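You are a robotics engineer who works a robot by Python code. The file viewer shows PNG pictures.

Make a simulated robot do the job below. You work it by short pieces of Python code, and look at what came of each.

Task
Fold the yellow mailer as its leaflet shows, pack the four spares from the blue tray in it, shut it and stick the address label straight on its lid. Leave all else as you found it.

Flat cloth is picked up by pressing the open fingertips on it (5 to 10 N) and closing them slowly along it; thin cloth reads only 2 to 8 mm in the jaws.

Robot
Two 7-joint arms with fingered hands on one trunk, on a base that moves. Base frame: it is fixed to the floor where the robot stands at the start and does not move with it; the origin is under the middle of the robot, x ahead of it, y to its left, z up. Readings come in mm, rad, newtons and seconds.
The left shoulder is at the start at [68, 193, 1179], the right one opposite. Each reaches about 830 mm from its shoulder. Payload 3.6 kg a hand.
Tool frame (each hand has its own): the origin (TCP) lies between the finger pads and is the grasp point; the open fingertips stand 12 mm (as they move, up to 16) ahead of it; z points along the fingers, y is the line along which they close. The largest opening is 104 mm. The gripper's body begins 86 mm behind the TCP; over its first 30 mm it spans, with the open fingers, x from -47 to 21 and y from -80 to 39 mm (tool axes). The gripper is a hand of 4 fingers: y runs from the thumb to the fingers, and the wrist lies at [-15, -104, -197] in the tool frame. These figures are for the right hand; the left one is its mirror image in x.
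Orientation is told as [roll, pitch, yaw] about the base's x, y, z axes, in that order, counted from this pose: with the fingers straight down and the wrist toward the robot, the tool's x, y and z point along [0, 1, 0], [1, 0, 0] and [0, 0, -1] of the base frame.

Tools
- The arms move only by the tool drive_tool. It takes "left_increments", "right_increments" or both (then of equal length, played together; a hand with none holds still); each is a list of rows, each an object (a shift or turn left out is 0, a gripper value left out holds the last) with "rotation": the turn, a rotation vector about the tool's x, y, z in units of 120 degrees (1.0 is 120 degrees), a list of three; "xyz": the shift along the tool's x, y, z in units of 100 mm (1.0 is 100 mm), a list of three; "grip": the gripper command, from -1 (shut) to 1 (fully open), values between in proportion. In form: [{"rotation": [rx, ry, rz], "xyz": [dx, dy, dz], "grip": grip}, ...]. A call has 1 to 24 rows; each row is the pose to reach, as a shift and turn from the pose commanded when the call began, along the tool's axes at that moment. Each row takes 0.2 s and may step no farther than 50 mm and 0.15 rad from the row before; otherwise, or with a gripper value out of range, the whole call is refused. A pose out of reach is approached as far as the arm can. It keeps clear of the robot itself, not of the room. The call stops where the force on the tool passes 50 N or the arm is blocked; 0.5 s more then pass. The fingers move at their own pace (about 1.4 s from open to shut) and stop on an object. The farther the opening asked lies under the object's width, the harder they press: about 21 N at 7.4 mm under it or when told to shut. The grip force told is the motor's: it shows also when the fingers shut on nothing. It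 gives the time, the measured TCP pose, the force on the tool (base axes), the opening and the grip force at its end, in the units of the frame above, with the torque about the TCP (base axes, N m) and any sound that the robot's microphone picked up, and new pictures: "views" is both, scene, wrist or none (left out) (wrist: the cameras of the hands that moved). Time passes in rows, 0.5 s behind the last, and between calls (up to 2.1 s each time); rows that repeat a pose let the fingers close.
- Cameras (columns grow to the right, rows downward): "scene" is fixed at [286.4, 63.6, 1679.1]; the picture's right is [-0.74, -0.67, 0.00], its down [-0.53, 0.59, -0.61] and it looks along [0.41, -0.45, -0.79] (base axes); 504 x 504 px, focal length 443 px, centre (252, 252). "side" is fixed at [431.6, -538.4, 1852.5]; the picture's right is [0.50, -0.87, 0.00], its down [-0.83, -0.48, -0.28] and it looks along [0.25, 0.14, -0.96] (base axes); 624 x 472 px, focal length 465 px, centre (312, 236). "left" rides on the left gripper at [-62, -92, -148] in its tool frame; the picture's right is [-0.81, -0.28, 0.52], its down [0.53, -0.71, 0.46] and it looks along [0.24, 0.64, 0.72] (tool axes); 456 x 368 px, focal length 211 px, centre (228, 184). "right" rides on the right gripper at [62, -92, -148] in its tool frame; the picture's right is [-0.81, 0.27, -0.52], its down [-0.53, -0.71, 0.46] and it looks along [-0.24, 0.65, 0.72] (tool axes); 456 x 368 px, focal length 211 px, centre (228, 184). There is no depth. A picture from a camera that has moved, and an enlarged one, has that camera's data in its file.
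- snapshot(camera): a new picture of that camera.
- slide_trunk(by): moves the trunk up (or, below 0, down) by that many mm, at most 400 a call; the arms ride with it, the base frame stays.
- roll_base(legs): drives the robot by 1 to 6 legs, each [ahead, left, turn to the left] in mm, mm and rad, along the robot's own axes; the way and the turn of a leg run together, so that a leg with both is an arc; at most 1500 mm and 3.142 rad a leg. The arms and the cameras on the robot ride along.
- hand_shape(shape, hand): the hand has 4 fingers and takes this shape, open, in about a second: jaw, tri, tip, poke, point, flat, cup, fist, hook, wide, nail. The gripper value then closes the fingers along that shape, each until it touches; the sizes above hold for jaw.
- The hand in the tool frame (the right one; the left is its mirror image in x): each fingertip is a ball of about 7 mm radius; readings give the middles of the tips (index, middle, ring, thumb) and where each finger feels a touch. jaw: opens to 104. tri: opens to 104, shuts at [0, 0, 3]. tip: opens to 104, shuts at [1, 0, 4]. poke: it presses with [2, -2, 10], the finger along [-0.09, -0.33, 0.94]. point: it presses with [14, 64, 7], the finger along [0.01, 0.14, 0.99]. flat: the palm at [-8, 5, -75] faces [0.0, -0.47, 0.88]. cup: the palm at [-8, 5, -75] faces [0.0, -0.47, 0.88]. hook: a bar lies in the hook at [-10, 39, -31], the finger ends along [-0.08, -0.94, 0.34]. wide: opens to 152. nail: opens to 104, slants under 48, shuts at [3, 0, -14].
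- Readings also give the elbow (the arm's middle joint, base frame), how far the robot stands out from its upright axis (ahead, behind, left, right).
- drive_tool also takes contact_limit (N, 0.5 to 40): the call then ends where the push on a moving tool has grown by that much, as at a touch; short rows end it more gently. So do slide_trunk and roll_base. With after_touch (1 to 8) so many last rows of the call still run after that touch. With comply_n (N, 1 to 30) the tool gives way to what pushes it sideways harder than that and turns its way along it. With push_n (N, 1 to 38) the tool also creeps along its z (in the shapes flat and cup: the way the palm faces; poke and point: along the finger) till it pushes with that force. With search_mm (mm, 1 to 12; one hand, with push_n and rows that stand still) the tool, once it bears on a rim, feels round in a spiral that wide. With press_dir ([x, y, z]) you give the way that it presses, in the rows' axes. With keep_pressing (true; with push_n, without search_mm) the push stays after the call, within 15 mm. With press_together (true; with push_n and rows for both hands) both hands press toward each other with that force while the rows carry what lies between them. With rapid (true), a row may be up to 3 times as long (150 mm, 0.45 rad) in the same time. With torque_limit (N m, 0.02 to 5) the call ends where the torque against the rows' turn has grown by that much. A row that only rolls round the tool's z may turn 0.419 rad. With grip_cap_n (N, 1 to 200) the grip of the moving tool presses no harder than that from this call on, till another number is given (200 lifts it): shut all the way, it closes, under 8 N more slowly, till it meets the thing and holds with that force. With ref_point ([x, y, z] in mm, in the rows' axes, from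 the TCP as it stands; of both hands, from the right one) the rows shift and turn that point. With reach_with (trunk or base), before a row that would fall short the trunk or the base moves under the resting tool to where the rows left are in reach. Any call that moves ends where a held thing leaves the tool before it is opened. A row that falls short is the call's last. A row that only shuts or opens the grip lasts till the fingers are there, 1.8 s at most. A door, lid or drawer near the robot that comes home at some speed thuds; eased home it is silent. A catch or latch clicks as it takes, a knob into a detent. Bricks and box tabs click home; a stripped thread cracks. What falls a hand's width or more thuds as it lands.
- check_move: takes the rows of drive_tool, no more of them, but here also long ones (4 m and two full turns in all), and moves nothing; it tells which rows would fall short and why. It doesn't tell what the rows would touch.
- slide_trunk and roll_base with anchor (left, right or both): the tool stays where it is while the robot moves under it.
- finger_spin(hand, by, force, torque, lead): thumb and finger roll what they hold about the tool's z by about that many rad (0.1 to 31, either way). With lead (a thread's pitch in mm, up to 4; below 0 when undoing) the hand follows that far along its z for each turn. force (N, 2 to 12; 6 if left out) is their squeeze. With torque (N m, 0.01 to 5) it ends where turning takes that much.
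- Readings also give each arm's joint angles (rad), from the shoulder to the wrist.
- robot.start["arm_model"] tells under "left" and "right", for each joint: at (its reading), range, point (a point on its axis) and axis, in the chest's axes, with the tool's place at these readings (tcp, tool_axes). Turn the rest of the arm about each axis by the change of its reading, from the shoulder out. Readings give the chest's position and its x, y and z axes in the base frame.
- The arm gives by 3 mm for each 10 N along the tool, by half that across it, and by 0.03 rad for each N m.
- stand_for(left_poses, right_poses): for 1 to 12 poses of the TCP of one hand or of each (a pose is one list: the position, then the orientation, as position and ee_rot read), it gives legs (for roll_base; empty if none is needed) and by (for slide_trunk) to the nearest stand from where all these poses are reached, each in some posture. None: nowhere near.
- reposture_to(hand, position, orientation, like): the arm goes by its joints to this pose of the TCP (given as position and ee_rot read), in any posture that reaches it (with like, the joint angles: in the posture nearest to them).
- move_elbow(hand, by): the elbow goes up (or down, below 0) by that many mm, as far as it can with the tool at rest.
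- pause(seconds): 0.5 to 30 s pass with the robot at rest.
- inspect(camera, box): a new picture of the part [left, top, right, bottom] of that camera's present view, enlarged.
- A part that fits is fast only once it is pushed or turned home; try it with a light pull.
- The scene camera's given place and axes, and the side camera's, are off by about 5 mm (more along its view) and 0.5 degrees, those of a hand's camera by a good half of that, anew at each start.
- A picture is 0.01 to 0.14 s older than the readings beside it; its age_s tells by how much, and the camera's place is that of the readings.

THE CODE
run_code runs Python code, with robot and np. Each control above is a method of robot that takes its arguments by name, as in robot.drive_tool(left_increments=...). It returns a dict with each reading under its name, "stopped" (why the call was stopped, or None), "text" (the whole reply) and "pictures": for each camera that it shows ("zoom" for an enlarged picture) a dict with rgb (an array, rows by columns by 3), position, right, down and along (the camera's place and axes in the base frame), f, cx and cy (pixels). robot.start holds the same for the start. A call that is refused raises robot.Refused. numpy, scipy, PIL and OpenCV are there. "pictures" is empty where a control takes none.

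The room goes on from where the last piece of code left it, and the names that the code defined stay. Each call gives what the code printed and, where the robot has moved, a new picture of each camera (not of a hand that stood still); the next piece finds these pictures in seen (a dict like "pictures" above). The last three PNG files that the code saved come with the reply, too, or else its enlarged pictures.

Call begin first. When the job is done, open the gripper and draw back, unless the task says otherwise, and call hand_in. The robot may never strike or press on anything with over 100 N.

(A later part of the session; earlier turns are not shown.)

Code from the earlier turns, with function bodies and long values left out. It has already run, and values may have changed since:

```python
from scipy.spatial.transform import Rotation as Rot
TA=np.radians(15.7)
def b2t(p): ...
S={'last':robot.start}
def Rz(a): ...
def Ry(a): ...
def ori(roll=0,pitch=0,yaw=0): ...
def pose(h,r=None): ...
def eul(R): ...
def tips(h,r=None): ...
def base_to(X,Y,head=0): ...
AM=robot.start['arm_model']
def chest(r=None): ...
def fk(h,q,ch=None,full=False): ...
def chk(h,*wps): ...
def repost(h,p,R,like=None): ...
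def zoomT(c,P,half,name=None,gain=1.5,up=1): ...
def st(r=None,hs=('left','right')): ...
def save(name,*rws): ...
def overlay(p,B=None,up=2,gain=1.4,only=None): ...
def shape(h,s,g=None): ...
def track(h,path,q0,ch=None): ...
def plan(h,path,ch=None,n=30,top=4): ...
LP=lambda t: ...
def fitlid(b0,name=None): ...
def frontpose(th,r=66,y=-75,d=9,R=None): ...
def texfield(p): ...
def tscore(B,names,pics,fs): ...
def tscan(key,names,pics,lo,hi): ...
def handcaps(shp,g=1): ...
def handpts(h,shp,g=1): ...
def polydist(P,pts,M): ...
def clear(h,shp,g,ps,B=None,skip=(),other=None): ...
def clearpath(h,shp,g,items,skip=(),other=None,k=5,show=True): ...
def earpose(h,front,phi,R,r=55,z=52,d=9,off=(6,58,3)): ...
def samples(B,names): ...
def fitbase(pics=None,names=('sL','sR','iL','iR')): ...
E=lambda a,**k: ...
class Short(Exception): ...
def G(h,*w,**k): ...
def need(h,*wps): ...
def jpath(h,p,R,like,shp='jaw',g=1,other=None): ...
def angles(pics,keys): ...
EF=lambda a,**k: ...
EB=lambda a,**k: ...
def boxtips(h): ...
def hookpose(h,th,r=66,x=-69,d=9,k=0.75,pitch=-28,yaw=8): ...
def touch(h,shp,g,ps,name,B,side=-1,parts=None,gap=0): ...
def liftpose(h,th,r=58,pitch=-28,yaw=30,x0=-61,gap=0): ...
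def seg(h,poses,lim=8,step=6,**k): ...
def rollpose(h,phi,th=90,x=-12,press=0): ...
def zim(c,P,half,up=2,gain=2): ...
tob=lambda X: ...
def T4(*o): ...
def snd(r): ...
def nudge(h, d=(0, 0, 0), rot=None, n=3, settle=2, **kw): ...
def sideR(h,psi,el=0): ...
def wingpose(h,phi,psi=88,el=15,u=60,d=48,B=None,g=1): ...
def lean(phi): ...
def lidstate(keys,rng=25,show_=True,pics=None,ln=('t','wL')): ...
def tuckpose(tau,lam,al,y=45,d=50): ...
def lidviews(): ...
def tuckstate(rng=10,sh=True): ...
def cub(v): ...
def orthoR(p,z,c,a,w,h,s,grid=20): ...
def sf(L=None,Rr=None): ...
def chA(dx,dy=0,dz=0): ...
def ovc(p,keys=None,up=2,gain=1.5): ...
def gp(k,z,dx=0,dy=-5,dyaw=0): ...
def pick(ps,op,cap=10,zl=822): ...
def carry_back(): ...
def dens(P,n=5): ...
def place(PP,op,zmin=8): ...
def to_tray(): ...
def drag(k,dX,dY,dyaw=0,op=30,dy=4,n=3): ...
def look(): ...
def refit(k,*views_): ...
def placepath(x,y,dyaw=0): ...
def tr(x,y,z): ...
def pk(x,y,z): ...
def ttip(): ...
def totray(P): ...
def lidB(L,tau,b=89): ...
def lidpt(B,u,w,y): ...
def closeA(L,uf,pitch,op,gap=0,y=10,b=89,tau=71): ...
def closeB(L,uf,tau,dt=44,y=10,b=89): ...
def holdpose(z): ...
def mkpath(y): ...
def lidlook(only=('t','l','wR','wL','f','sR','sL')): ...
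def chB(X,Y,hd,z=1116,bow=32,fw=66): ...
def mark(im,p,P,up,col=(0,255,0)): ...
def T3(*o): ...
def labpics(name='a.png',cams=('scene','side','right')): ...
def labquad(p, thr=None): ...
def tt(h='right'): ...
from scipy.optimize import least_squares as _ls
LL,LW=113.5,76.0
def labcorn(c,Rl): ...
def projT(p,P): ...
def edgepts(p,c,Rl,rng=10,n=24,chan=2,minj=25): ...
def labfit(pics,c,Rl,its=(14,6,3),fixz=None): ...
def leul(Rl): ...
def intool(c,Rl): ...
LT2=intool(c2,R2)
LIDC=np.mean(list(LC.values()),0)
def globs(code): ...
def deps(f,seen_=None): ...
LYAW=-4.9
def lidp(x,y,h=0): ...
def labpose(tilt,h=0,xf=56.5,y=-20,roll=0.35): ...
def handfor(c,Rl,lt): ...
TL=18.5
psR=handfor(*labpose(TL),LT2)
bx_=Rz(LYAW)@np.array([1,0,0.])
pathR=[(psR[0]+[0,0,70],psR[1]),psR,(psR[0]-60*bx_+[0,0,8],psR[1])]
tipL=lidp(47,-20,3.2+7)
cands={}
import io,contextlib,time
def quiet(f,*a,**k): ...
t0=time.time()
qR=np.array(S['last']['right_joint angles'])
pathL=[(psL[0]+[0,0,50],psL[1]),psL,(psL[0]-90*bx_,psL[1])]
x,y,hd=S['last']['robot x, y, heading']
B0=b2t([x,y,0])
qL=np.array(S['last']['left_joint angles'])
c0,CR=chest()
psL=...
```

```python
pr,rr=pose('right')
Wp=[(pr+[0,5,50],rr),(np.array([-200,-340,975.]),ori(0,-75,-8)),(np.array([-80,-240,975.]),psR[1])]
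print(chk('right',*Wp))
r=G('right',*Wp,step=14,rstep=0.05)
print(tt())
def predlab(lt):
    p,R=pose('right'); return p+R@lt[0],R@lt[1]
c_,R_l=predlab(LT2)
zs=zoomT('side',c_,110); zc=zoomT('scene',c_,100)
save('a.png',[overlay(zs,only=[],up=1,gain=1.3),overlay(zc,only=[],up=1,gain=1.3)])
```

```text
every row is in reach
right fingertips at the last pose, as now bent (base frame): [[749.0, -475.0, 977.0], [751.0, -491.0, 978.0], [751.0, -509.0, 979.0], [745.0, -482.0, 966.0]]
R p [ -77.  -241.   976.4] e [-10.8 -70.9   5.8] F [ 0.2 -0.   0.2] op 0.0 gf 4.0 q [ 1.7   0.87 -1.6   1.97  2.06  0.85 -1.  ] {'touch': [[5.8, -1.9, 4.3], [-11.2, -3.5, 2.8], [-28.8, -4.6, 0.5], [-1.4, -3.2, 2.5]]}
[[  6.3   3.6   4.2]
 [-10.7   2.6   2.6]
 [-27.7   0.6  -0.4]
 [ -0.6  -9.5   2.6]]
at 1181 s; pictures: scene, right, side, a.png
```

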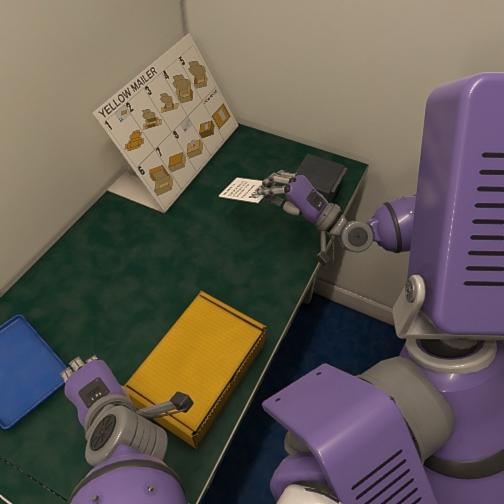

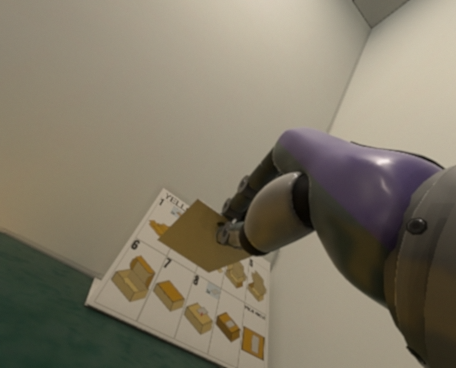

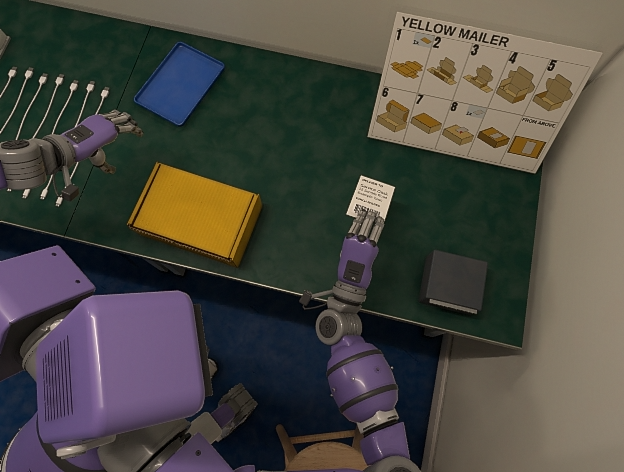

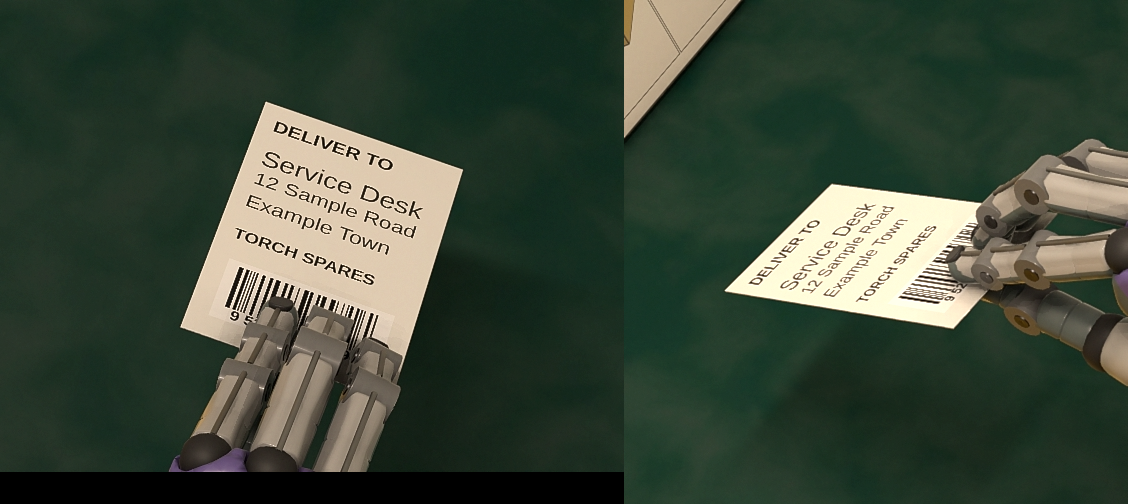

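```python
r=base_to(-720,400,-30.8); st(); print(tt()); print(r.get('heard'))
```

```text
base [-714.66  398.76    0.  ] -31.11256468901914 None
L p [-197.9  556.   966.6] e [  0.1 -13.2 -21.3] F [0.1 0.2 0.8] op 79.2 gf 0.0 q [ 1.3   2.33 -1.02  2.51  0.86 -0.42  1.21] 
R p [-222.7   32.2  975.3] e [-10.9 -70.9   5.7] F [-0.2 -0.1 -0.6] op 0.0 gf 3.8 q [ 1.7   0.87 -1.6   1.97  2.06  0.85 -1.  ] {'touch': [[5.6, -1.5, 4.9], [-11.3, -4.4, 3.6], [-26.6, -5.4, -0.7], [-1.5, -3.1, 3.1]]}
[[  6.3   3.6   4.2]
 [-10.7   2.6   2.6]
 [-27.7   0.6  -0.4]
 [ -0.9  -9.3   3.2]]
None
at 1183 s; pictures: scene, right, left, side
```

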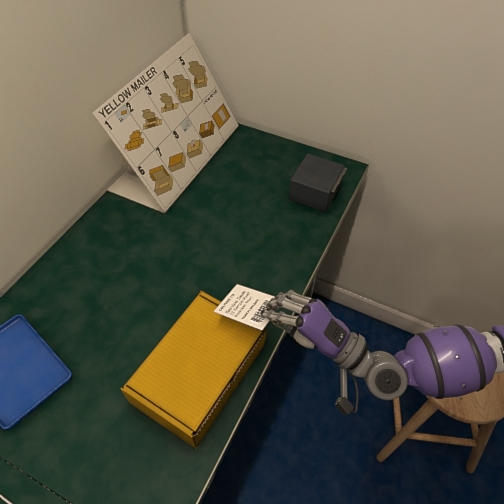

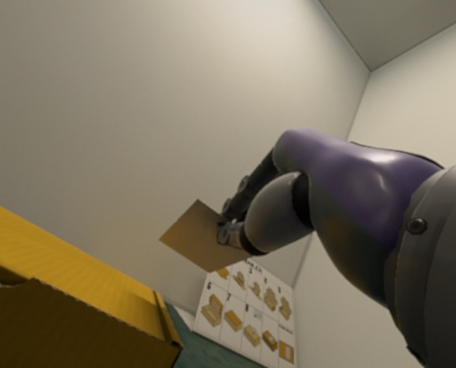

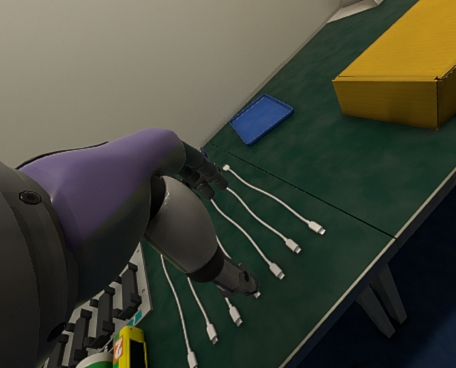

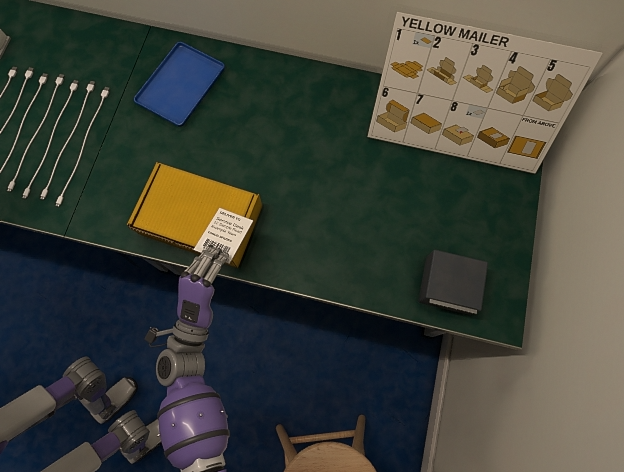

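```python
qL=np.array(S['last']['left_joint angles']); pl,rl=pose('left')
for k in ((-45,-10),(-65,-15),(-55,-20)):
    Rl_=ori(0,k[1],k[0]); psL=(tipL-Rl_@np.array([-2,-1,4.]),Rl_); cands[k]=psL
    print(k); res=plan('left',[(np.array([-90,330,1020.]),Rl_),(psL[0]+[0,30,60],Rl_),psL,(psL[0]-95*bx_,Rl_),(psL[0]-50*bx_+[0,-30,0],Rl_)],n=25,top=5)
print(b2t(S['last']['left_elbow']))
```

```text
(-45, -10)
   0.42 5 [ 1.44  0.85 -0.29  1.93  1.   -1.59  0.3 ] [ 1.53  0.29 -0.77  1.53  0.46 -1.34  0.53] [-274.  623.  997.]
   0.28 5 [ 1.65  1.09 -0.66  1.93 -1.98  1.34 -2.71] [ 1.66  0.39 -1.    1.53 -2.55  1.25 -2.45] [-277.  670. 1056.]
   0.24 5 [ 1.56  1.02 -0.53  1.93 -2.03  1.42 -2.74] [ 1.61  0.36 -0.91  1.53 -2.6   1.28 -2.51] [-275.  658. 1037.]
   0.17 5 [ 1.45  0.88 -0.31  1.93 -2.13  1.57 -2.82] [ 1.54  0.3  -0.79  1.53 -2.67  1.33 -2.6 ] [-274.  629. 1001.]
   -1 2 [ 0.19  2.39  0.18  1.93  1.76 -0.31  0.59] [-0.77  2.52  1.27  1.52  1.16 -0.81  0.9 ] [-343.  643. 1314.]
(-65, -15)
   0.7 5 [ 1.79  1.23 -0.91  1.82  1.58 -1.02 -0.05] [ 1.76  0.55 -1.18  1.5   0.96 -0.87  0.36] [-292.  700. 1084.]
   0.47 5 [ 1.35  0.79 -0.09  1.82  1.22 -1.54 -0.14] [ 1.43  0.3  -0.58  1.5   0.7  -1.18  0.03] [-281.  616.  974.]
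   0.05 5 [ 1.35  0.56  0.1   1.82 -2.1   1.76  2.9 ] [ 1.31  0.02 -0.21  1.5  -2.69  1.36  2.88] [-283.  557.  945.]
   -1 4 [ 0.17  2.44  0.01  1.82 -2.76 -0.34 -1.4 ] [-1.09  2.42  1.51  1.78 -2.25  0.71 -2.36] [-343.  630. 1321.]
   -1 4 [ 0.14  2.26  0.18  1.82  2.81 -0.33 -0.79] [-1.09  2.42  1.51  1.78  0.9  -0.71  0.78] [-332.  666. 1285.]
(-55, -20)
   0.55 5 [ 1.23  0.82 -0.06  1.97  1.08 -1.43  0.06] [ 1.36  0.3  -0.6   1.63  0.47 -1.14  0.27] [-296.  633.  961.]
   0.07 5 [ 1.41  1.17 -0.48  1.97 -1.87  1.07 -2.93] [ 1.5   0.45 -0.86  1.63 -2.58  1.04 -2.66] [-300.  700. 1041.]
   0.05 5 [ 1.34  1.11 -0.37  1.97 -1.9   1.14 -2.95] [ 1.47  0.43 -0.81  1.63 -2.6   1.06 -2.7 ] [-299.  691. 1024.]
   0.05 5 [ 1.34  1.11 -0.37  1.97 -1.9   1.14 -2.95] [ 1.47  0.43 -0.81  1.63 -2.6   1.06 -2.7 ] [-299.  691. 1024.]
   -1 4 [ 0.23  2.36  0.03  1.97 -2.67 -0.05 -1.44] [-0.98  2.44  1.31  1.89 -2.6   0.78 -1.83] [-348.  657. 1310.]
[-527.11  788.45 1266.6 ]
at 1183 s; pictures: none, as the robot has not moved
```

```python
RLp=ori(0,-15,-65); qt=np.array([1.79,1.23,-0.91,1.82,1.58,-1.02,-0.05])
Ph,rh,Nh=handpts('left','jaw',0.5); okk=True
for t_ in np.linspace(0,1,7):
    P_,R_x,J,_=fk('left',qL+(qt-qL)*t_,None,True); Wd=P_+Ph@R_x.T; low=(Wd[:,2]-rh).min()
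    print(P_.round(),'elbow',J[3].round(),'wrist',J[5].round(),'low',low.round()); okk&=low>920
print(okk)
if okk:
    r=shape('left','poke',-1); r=repost('left',[-90,330,1020],RLp,like=qt); st(); print(tt('left'),tt())
```

```text
[-197.  555.  969.] elbow [-525.  791. 1267.] wrist [-329.  622. 1137.] low 948.0
[-158.  543.  970.] elbow [-489.  806. 1224.] wrist [-292.  615. 1134.] low 948.0
[-126.  519.  971.] elbow [-450.  809. 1184.] wrist [-255.  601. 1134.] low 949.0
[-101.  485.  974.] elbow [-408.  799. 1147.] wrist [-220.  579. 1139.] low 953.0
[-86. 440. 983.] elbow [-367.  776. 1118.] wrist [-189.  550. 1149.] low 961.0
[-82. 388. 998.] elbow [-327.  743. 1097.] wrist [-162.  515. 1164.] low 977.0
[ -90.  330. 1021.] elbow [-292.  701. 1085.] wrist [-141.  474. 1184.] low 999.0
True
L p [ -90.2  330.7 1019.7] e [  0.1 -15.1 -65.1] F [-0.1 -0.9 -0.5] op 0.2 gf 0.0 q [ 1.71  1.21 -0.81  1.82  1.56 -1.05 -0.05] 
L p [ -90.2  330.7 1019.7] e [  0.1 -15.1 -65.1] F [-0.1 -0.9 -0.5] op 0.2 gf 0.0 q [ 1.71  1.21 -0.81  1.82  1.56 -1.05 -0.05] 
R p [-222.6   32.1  975. ] e [-10.8 -71.    5.6] F [-0.6  0.7  1.2] op 0.0 gf 3.9 q [ 1.69  0.87 -1.61  1.97  2.05  0.85 -0.99] {'touch': [[6.1, -2.4, 4.1], [-11.0, -3.7, 2.9], [-26.1, -4.8, 0.3], [-1.4, -2.7, 3.8]]}
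[[ -1.7  -0.4   3.2]
 [  8.6  -3.1 -47.2]
 [ 24.8  -6.6 -55.6]
 [ -6.2  -2.7 -41. ]] [[  6.3   3.6   4.2]
 [-10.7   2.6   2.6]
 [-28.3   0.1   0.9]
 [  0.   -9.4   3.2]]
at 1188 s; pictures: scene, left, side
```

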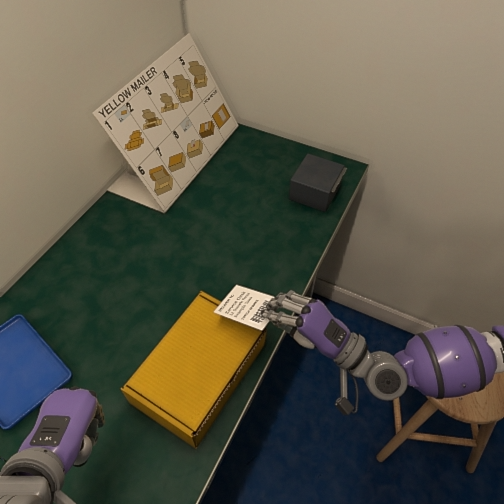

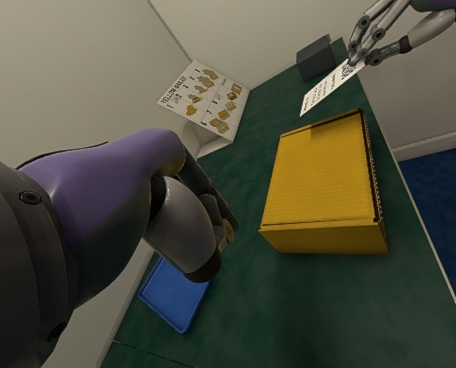

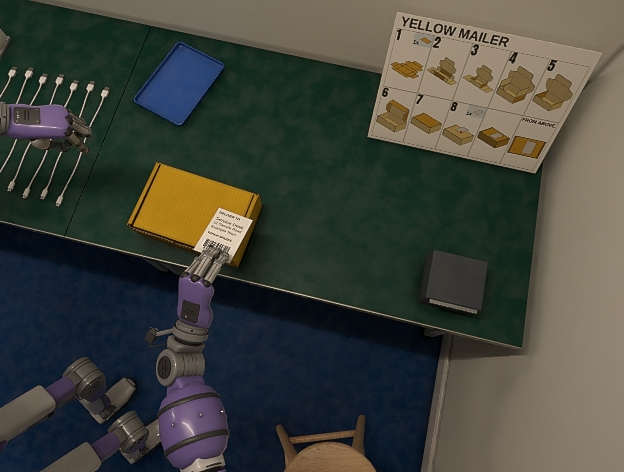

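```python
def labfit(pics,c,Rl,its=(22,10,4,3),free=0.5):
    off=np.zeros((len(pics),2))
    for rng in its:
        E=[]
        for j,p in enumerate(pics):
            p2=dict(p); p2['cx']=p['cx']+off[j,0]; p2['cy']=p['cy']+off[j,1]; E.append((p2,edgepts(p2,c,Rl,rng)))
        def res(x,pri=True):
            C=labcorn(c+x[:3],Rot.from_rotvec(x[3:6]/60).as_matrix()@Rl); o=[]
            for j,(p,ep) in enumerate(E):
                uv=projT(p,C)+x[6+2*j:8+2*j]
                for e,q in ep:
                    a,b=uv[e],uv[(e+1)%4]; t=(b-a)/np.linalg.norm(b-a); o.append((q-a)[0]*t[1]-(q-a)[1]*t[0])
            return np.r_[o,(x[6:]+off.ravel())*free*0.2] if pri else np.array(o)
        sol=_ls(res,np.zeros(6+2*len(pics)),loss='cauchy',f_scale=max(0.7,rng/5))
        rr=res(sol.x,False)
        c=c+sol.x[:3]; Rl=Rot.from_rotvec(sol.x[3:6]/60).as_matrix()@Rl; off=off+sol.x[6:].reshape(-1,2)
    return c,Rl,[len(e) for _,e in E],round(float(np.median(abs(rr))),2),off.round(1).tolist()
def tolid(P): 
    d=Rz(LYAW).T@(np.array(P)-LIDC); d[2]-=d[0]*np.tan(np.radians(2.8)); return d
def measlab(c,Rl,cams=('side','scene'),name='a.png'):
    pics=[zoomT(k,c,105 if k!='scene' else 90) for k in cams]
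    c,Rl,ne,er,off=labfit(pics,c,Rl); C=labcorn(c,Rl)
    e=leul(Rz(LYAW).T@Rl)
    print('label in lid frame: centre',tolid(c).round(1),'roll,tilt,yaw',e,'far edge',tolid(C[0]).round(1),tolid(C[1]).round(1),ne,er,off)
    ims=[]
    for p in pics:
        im=overlay(p,only=[],up=1.5,gain=1.2)
        for P in C: mark(im,p,P,1.5,(255,0,0))
        for P in labcorn(lidp(0,-20),Rz(LYAW)@Ry(-2.8)): mark(im,p,P,1.5,(0,0,255))
        ims.append(im)
    save(name,ims); return c,Rl
hov=handfor(*labpose(TL,h=15),LT2)
Wp=[(np.array([hov[0][0],hov[0][1],965.]),hov[1]),hov]
print(chk('right',*Wp))
r=G('right',*Wp,step=10,rstep=0.05,contact_limit=4)
Lc,LR=measlab(*predlab(LT2)); LT3=intool(Lc,LR); print(LT3[0],LT3[1].round(3))
```

```text
every row is in reach
right fingertips at the last pose, as now bent (base frame): [[571.0, -155.0, 932.0], [573.0, -172.0, 932.0], [575.0, -189.0, 933.0], [568.0, -163.0, 921.0]]
R p [-163.3  115.3  929.3] e [-10.8 -71.    5.6] F [-0.2  0.3 -0.1] op 0.0 gf 3.6 q [ 1.63  0.55 -1.63  1.77  2.07  0.96 -1.1 ] {'touch': [[6.5, -1.4, 3.4], [-10.8, -3.8, 3.0], [-26.9, -4.8, 0.1], [-1.4, -2.8, 2.9]]}
label in lid frame: centre [  2.7 -16.6  41.9] roll,tilt,yaw [ 2.53 19.24 -0.6 ] far edge [57.3 20.8 22.1] [ 55.4 -55.1  19. ] [79, 78] 0.07 [[17.8, 15.4], [7.3, 1.6]]
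[ 1.39  4.77 44.66] [[ 0.01  0.99 -0.11]
 [-0.01  0.11  0.99]
 [ 1.   -0.01  0.01]]
at 1194 s; pictures: scene, right, side, a.png
```

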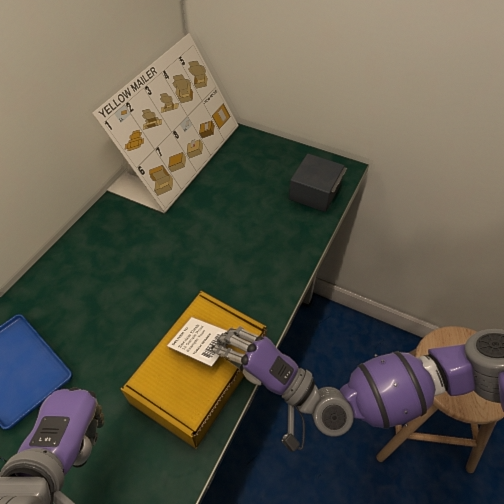

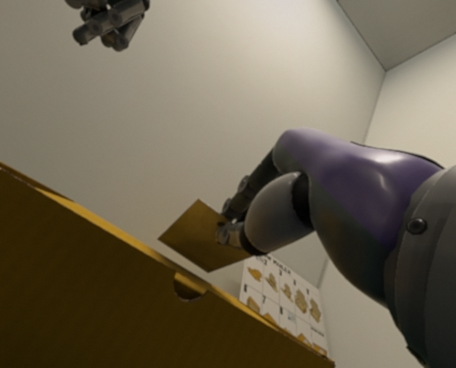

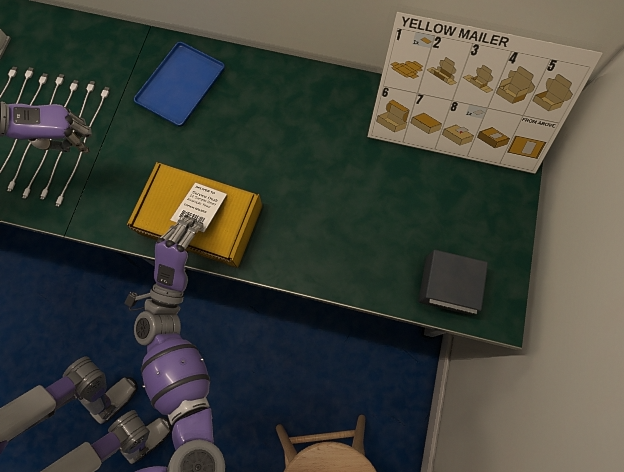

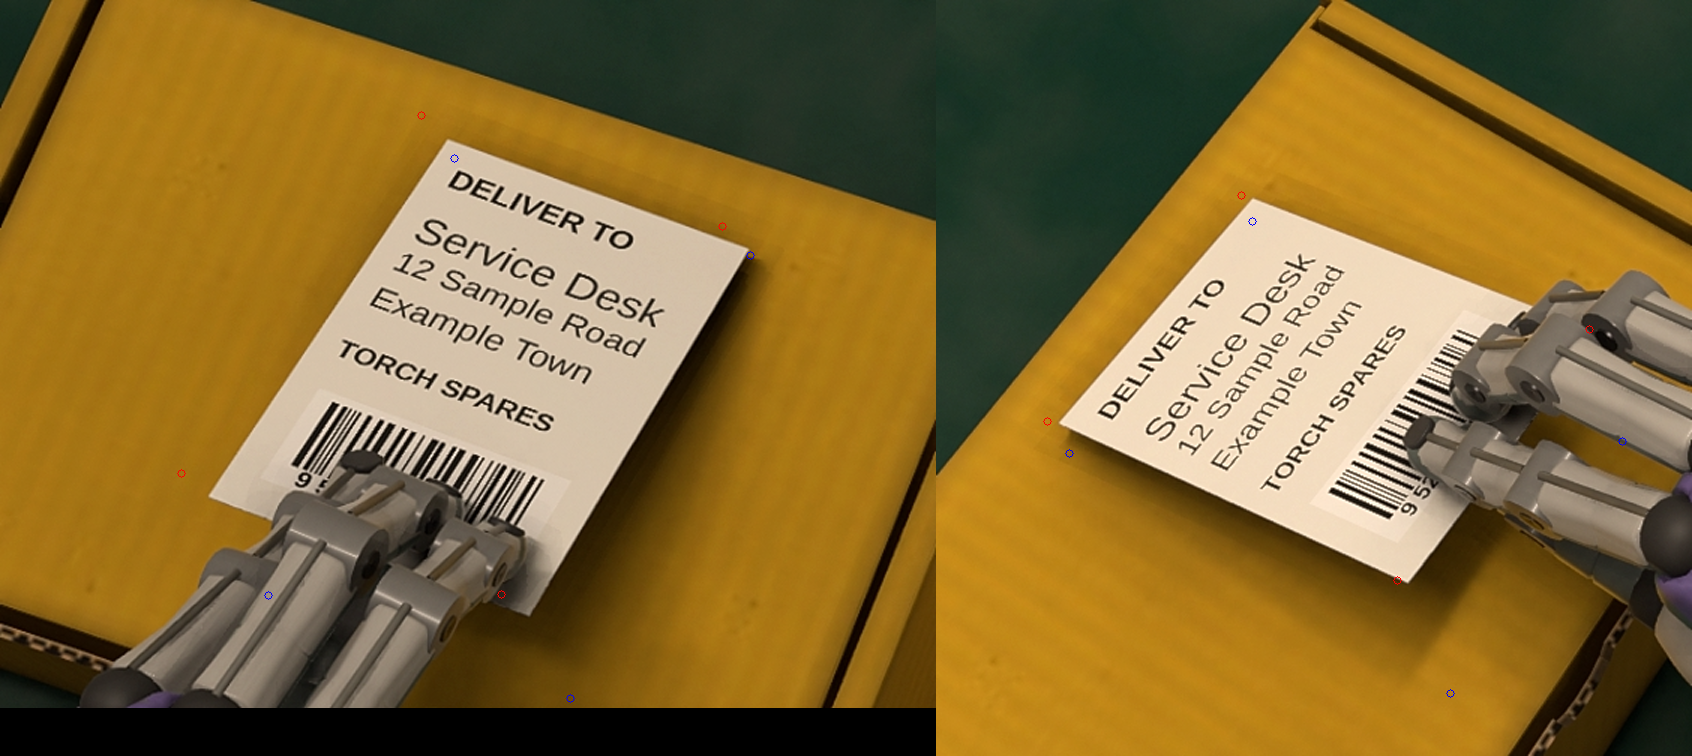

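```python
def labfit(pics,c,Rl,its=(22,10,4,3),free=6):
    global LL,LW
    off=np.zeros((len(pics),2))
    for it,rng in enumerate(its):
        E=[]
        for j,p in enumerate(pics):
            p2=dict(p); p2['cx']=p['cx']+off[j,0]; p2['cy']=p['cy']+off[j,1]; E.append((p2,edgepts(p2,c,Rl,rng)))
        def res(x,pri=True):
            Rr=Rot.from_rotvec(x[3:6]/60).as_matrix()@Rl
            C=np.array([c+x[:3]+Rr@np.array([sx*(LL+x[-2])/2,sy*(LW+x[-1])/2,0]) for sx,sy in ((1,1),(1,-1),(-1,-1),(-1,1))]); o=[]
            for j,(p,ep) in enumerate(E):
                uv=projT(p,C)+x[6+2*j:8+2*j]
                for e,q in ep:
                    a,b=uv[e],uv[(e+1)%4]; t=(b-a)/np.linalg.norm(b-a); o.append((q-a)[0]*t[1]-(q-a)[1]*t[0])
            o=np.array(o); fs=max(0.7,rng/5)
            if not pri: return o
            return np.r_[np.sign(o)*fs*np.sqrt(np.log1p((o/fs)**2)),(x[6:-2]+off.ravel())*free*0.1,x[-2:]*0.3]
        sol=_ls(res,np.zeros(8+2*len(pics)))
        rr=res(sol.x,False)
        c=c+sol.x[:3]; Rl=Rot.from_rotvec(sol.x[3:6]/60).as_matrix()@Rl; off=off+sol.x[6:-2].reshape(-1,2); LL+=sol.x[-2]; LW+=sol.x[-1]
    return c,Rl,[len(e) for _,e in E],round(float(np.median(abs(rr))),2),(off.round(1).tolist(),round(LL,1),round(LW,1))
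Lc,LR=measlab(*predlab(LT2)); LT3=intool(Lc,LR); print(LT3[0],LT3[1].round(3))
zl=zoomT('left',Lc,130); save('b.png',[overlay(zl,only=[],up=2.5,gain=1.3)])
```

```text
label in lid frame: centre [  2.8 -20.8  32.4] roll,tilt,yaw [ 2.26 19.42 -0.75] far edge [57.9 16.9 12.1] [ 55.8 -59.8   9.4] [79, 78] 0.06 ([[-0.2, 2.2], [-1.9, -1.2]], np.float64(114.6), np.float64(76.8))
[-2.23 -4.4  47.82] [[ 0.    0.99 -0.1 ]
 [-0.01  0.1   0.99]
 [ 1.   -0.    0.01]]
at 1194 s; pictures: a.png, b.png
```

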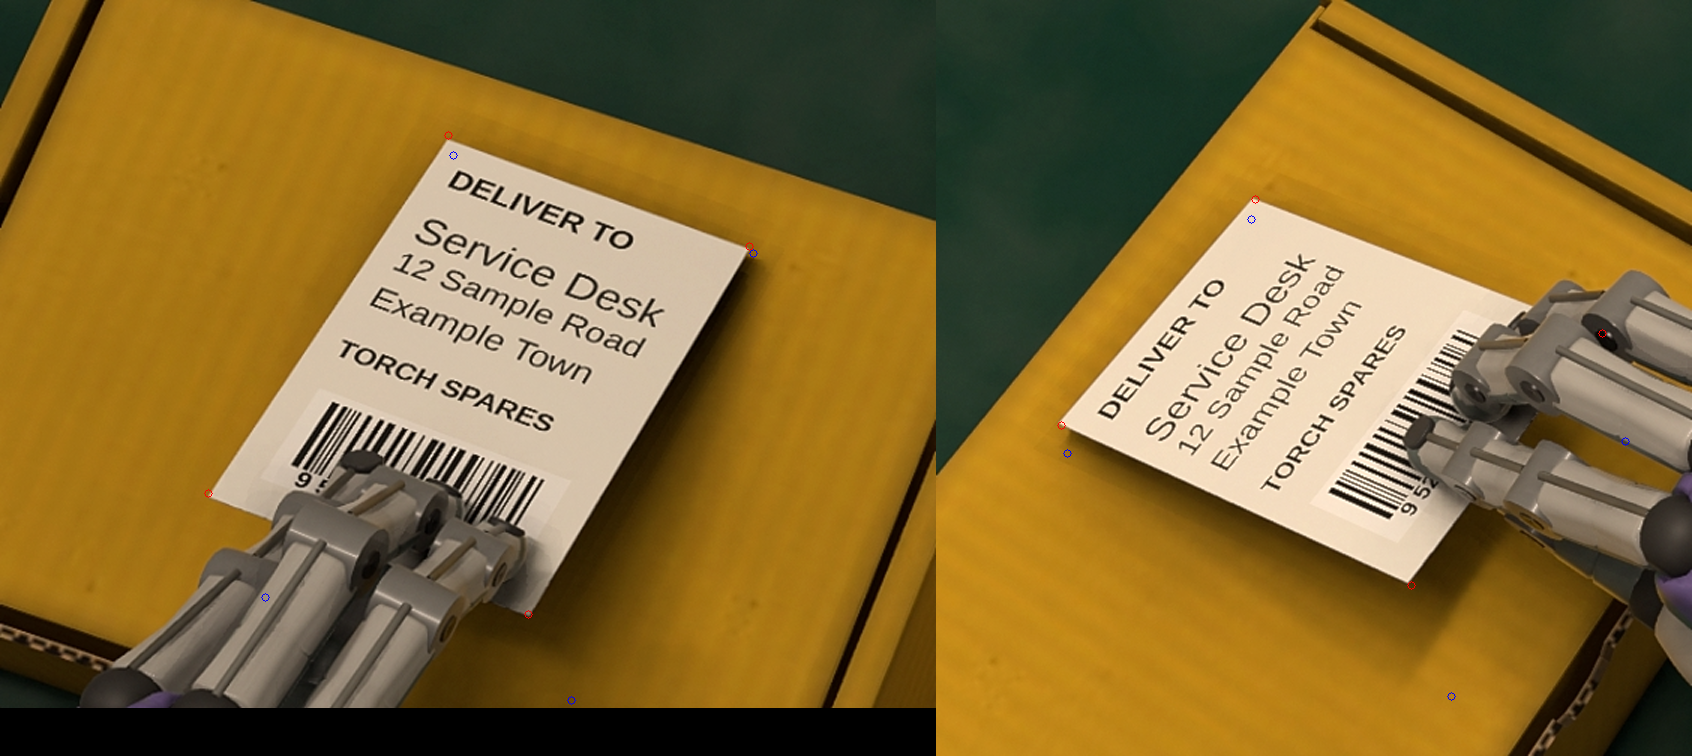

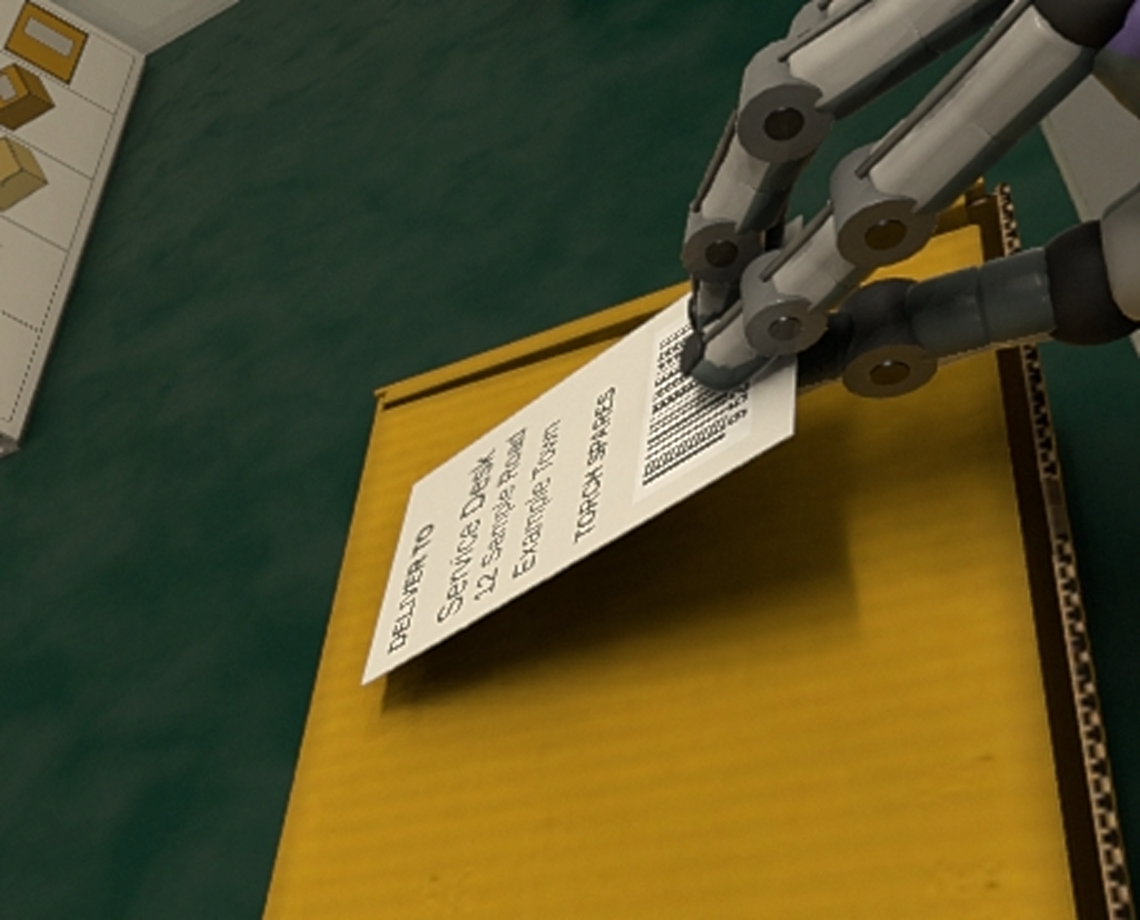

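```python
tgt=handfor(*labpose(18.5,h=4,xf=57),LT3); print(tgt[0],eul(tgt[1]))
r=G('right',tgt,step=3,rstep=0.015,contact_limit=3,settle=3)
Lc,LR=measlab(*predlab(LT3)); LT4=intool(Lc,LR); print(LT4[0],LT4[1].round(3)); print('tcp err',pose('right')[0]-tgt[0])
```

```text
[-163.79  115.67  920.9 ] [-16.93 -71.43  12.76]
R p [-163.8  115.5  923.5] e [-17.1 -71.2  12.9] F [ 0.3 -0.   0.1] op 0.0 gf 4.2 q [ 1.62  0.55 -1.65  1.74  2.    0.94 -1.06] {'touch': [[5.7, -1.5, 4.1], [-9.8, -4.2, 3.6], [-27.4, -5.9, 0.0], [-0.9, -3.4, 3.5]]}
label in lid frame: centre [  3.3 -19.4  25.6] roll,tilt,yaw [ 0.36 18.78 -0.19] far edge [57.8 18.8  4.7] [ 57.4 -58.    4.2] [79, 77] 0.07 ([[-0.3, 2.3], [-2.0, -1.2]], np.float64(114.6), np.float64(76.8))
[-1.32 -5.71 49.06] [[ 0.    0.99 -0.11]
 [-0.01  0.11  0.99]
 [ 1.    0.    0.01]]
tcp err [-0.05 -0.12  2.6 ]
at 1196 s; pictures: scene, right, side, a.png
```

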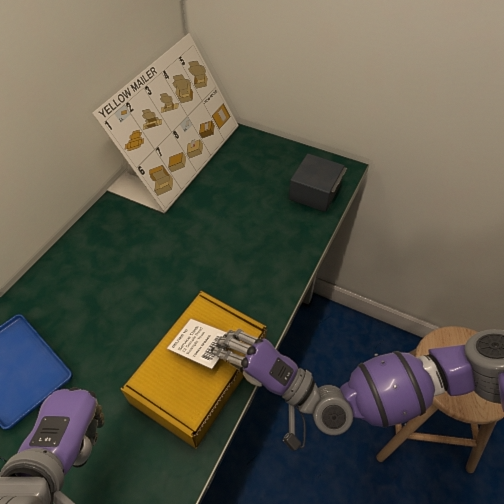

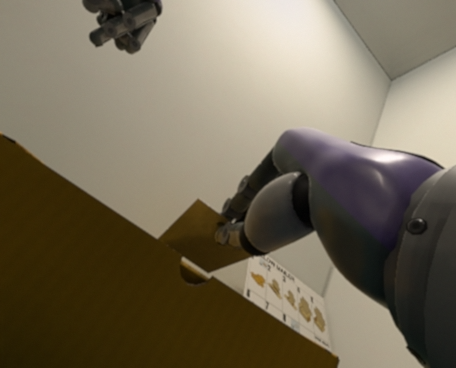

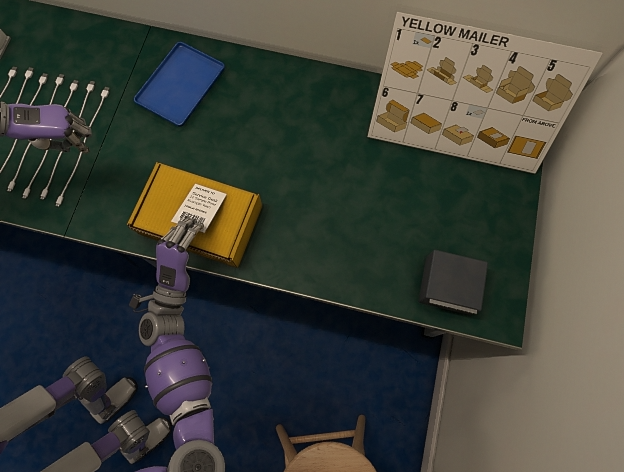

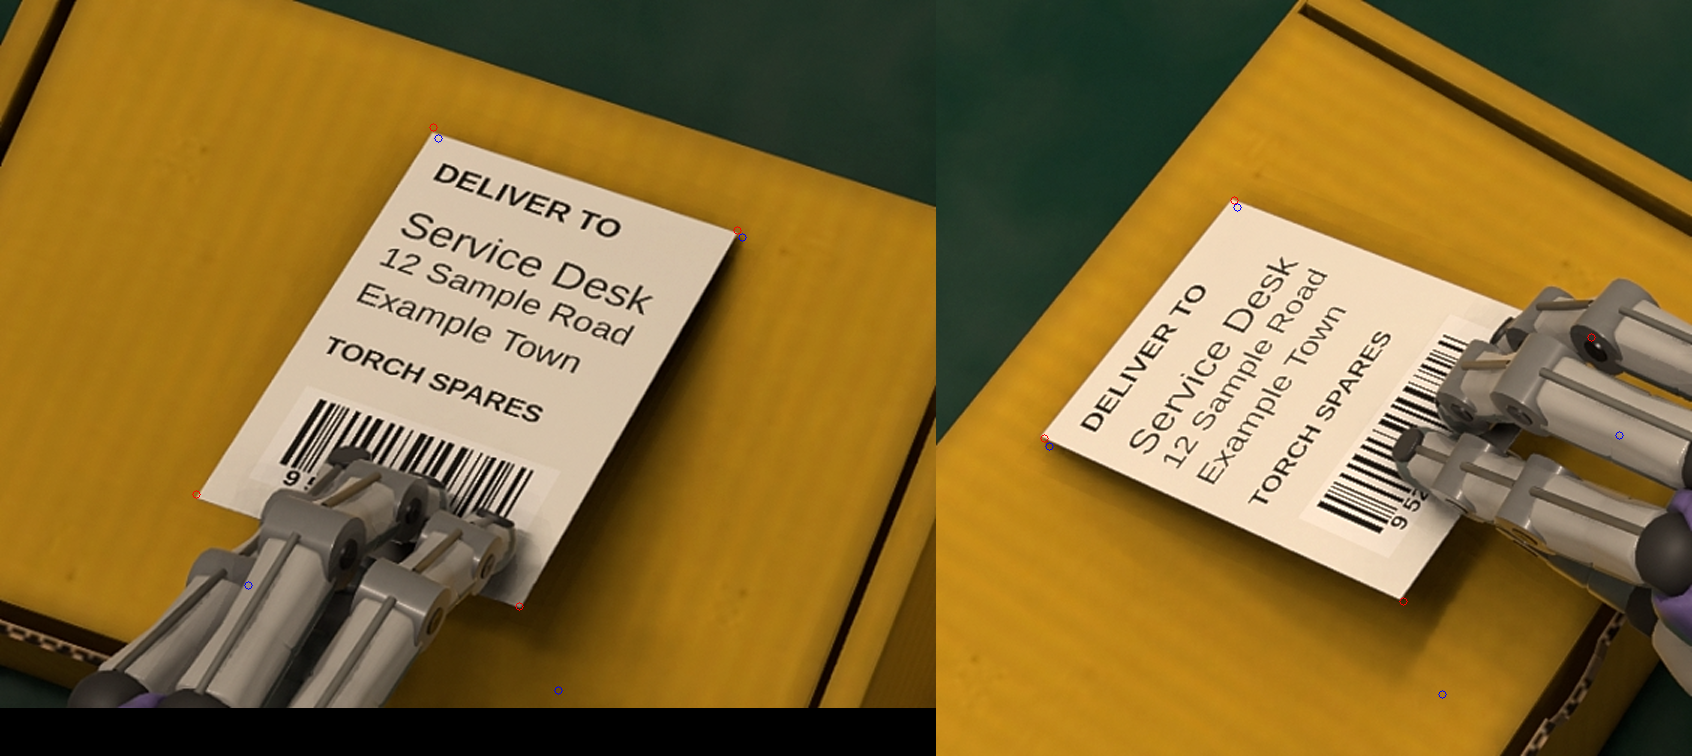

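```python
pr,rr=pose('right')
r=G('right',(pr+[0,0,-6],rr),step=1.5,contact_limit=2,settle=3)
Lc,LR=measlab(*predlab(LT4)); LT5=intool(Lc,LR); print(LT5[0],LT5[1].round(3)); print('moved',pose('right')[0]-pr, r.get('heard'))
clearpath('right','jaw',-0.85,[(pose('right'),{})])
```

```text
R p [-163.8  116.8  915.6] e [-17.2 -71.2  12.9] F [ 0.1 -0.1  0. ] op 0.0 gf 4.3 q [ 1.61  0.55 -1.65  1.72  1.98  0.94 -1.05] {'touch': [[6.0, -1.8, 3.6], [-9.7, -4.0, 3.7], [-27.1, -6.1, 1.6], [-1.2, -3.2, 2.7]]}
label in lid frame: centre [  2.9 -19.7  20.2] roll,tilt,yaw [ 0.32 16.98 -0.47] far edge [58.1 18.2  0.9] [ 57.3 -58.6   0.6] [78, 77] 0.07 ([[-0.3, 2.3], [-2.0, -1.2]], np.float64(114.6), np.float64(76.8))
[-3.01 -3.62 47.99] [[-0.    0.99 -0.11]
 [ 0.02  0.11  0.99]
 [ 1.    0.   -0.02]]
moved [ 0.04  1.24 -7.9 ] None
   f:8(T1@0) t:13(T1@0) l:13(T1@0) wR:77(G2@0) iR:80(G2@0)
at 1197 s; pictures: scene, right, side, a.png
```

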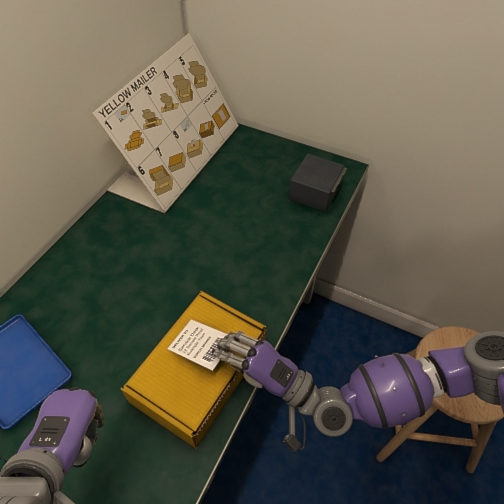

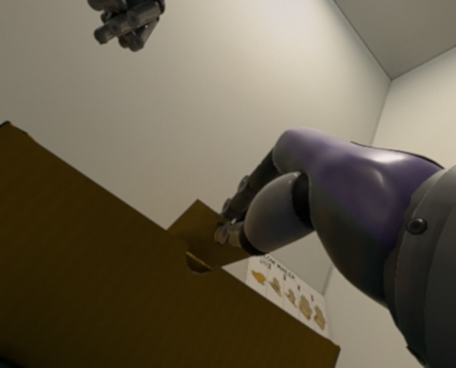

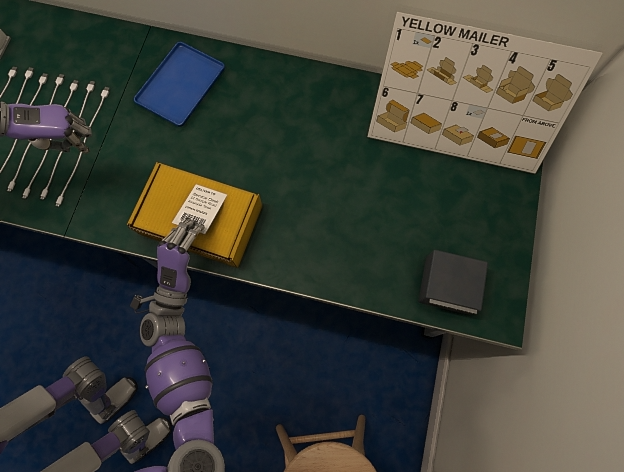

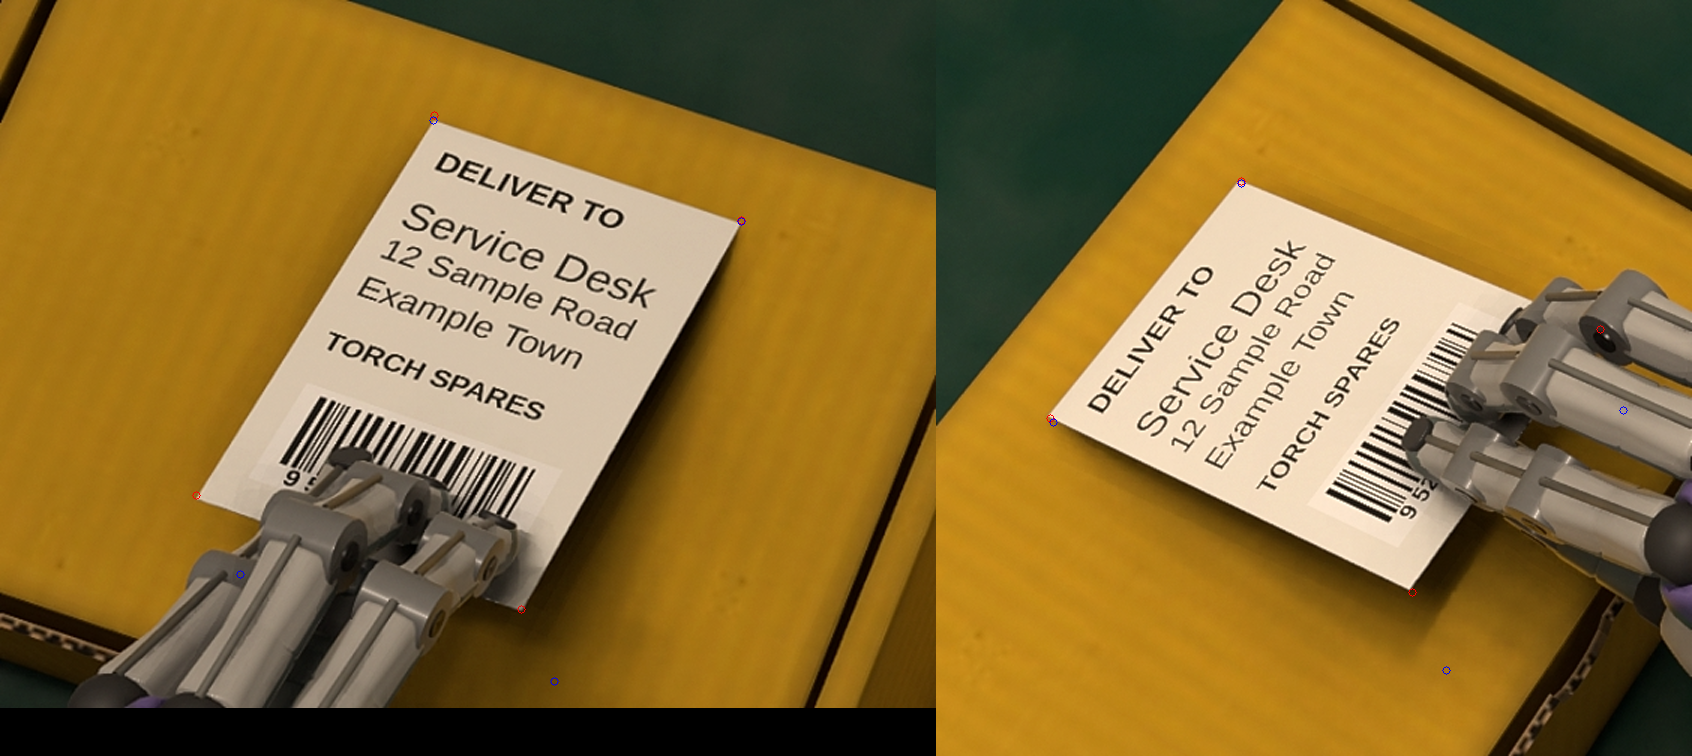

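```python
tipo=np.array([-1.8,-0.5,3.3])
def Lpose(x,y,h,Rl_=None):
    Rl_=RLp if Rl_ is None else Rl_
    return (lidp(x,y,h)-Rl_@tipo,Rl_)
Wl=[Lpose(60,40,75),Lpose(50,-20,25)]
print(chk('left',*Wl,Lpose(50,-20,5)))
pl,rl=pose('left'); clearpath('left','poke',-1,[(p_,{}) for p_ in dens([(pl,rl)]+Wl)],other=('right','jaw',-1,pose('right')))
pr0=pose('right')[0]
r=G('left',*Wl,step=18)
st(hs=['right']); print('right moved',pose('right')[0]-pr0); print('left tip in lid',tolid(tips('left')[0]))
Lc,LR=measlab(Lc,LR)
zl=zoomT('left',Lc,100); save('b.png',[overlay(zl,only=[],up=2,gain=1.3)])
```

```text
every row is in reach
left fingertips at the last pose, as now bent (base frame): [[657.0, -147.0, 885.0], [654.0, -128.0, 932.0], [663.0, -113.0, 939.0], [645.0, -139.0, 927.0]]
   l:16(I2@9) b:30(I2@9) other:47(T1-I2@9) wR:87(I2@9) iL:87(I2@3)
L p [-72.4 105.4 908.8] e [ -0.1 -14.8 -65. ] F [-0.1 -0.1  0.1] op 0.2 gf 0.0 q [ 1.76  0.56 -1.05  1.35  1.1  -0.89  0.1 ] 
R p [-163.8  116.7  915.6] e [-17.2 -71.2  12.9] F [ 0.1 -0.1  0. ] op 0.0 gf 4.2 q [ 1.61  0.55 -1.65  1.72  1.98  0.94 -1.05] {'touch': [[6.4, -1.9, 4.3], [-10.3, -4.1, 3.0], [-26.8, -6.8, 1.4], [-0.8, -3.6, 3.7]]}
right moved [-0.03 -0.1   0.  ]
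left tip in lid [ 49.09 -20.87  25.81]
label in lid frame: centre [  3.  -19.7  20.2] roll,tilt,yaw [ 0.35 17.03 -0.26] far edge [58.  18.5  1. ] [ 57.5 -58.3   0.5] [64, 51] 0.07 ([[-0.4, 2.0], [-1.9, -1.0]], np.float64(114.6), np.float64(76.8))
at 1201 s; pictures: scene, left, side, a.png, b.png
```

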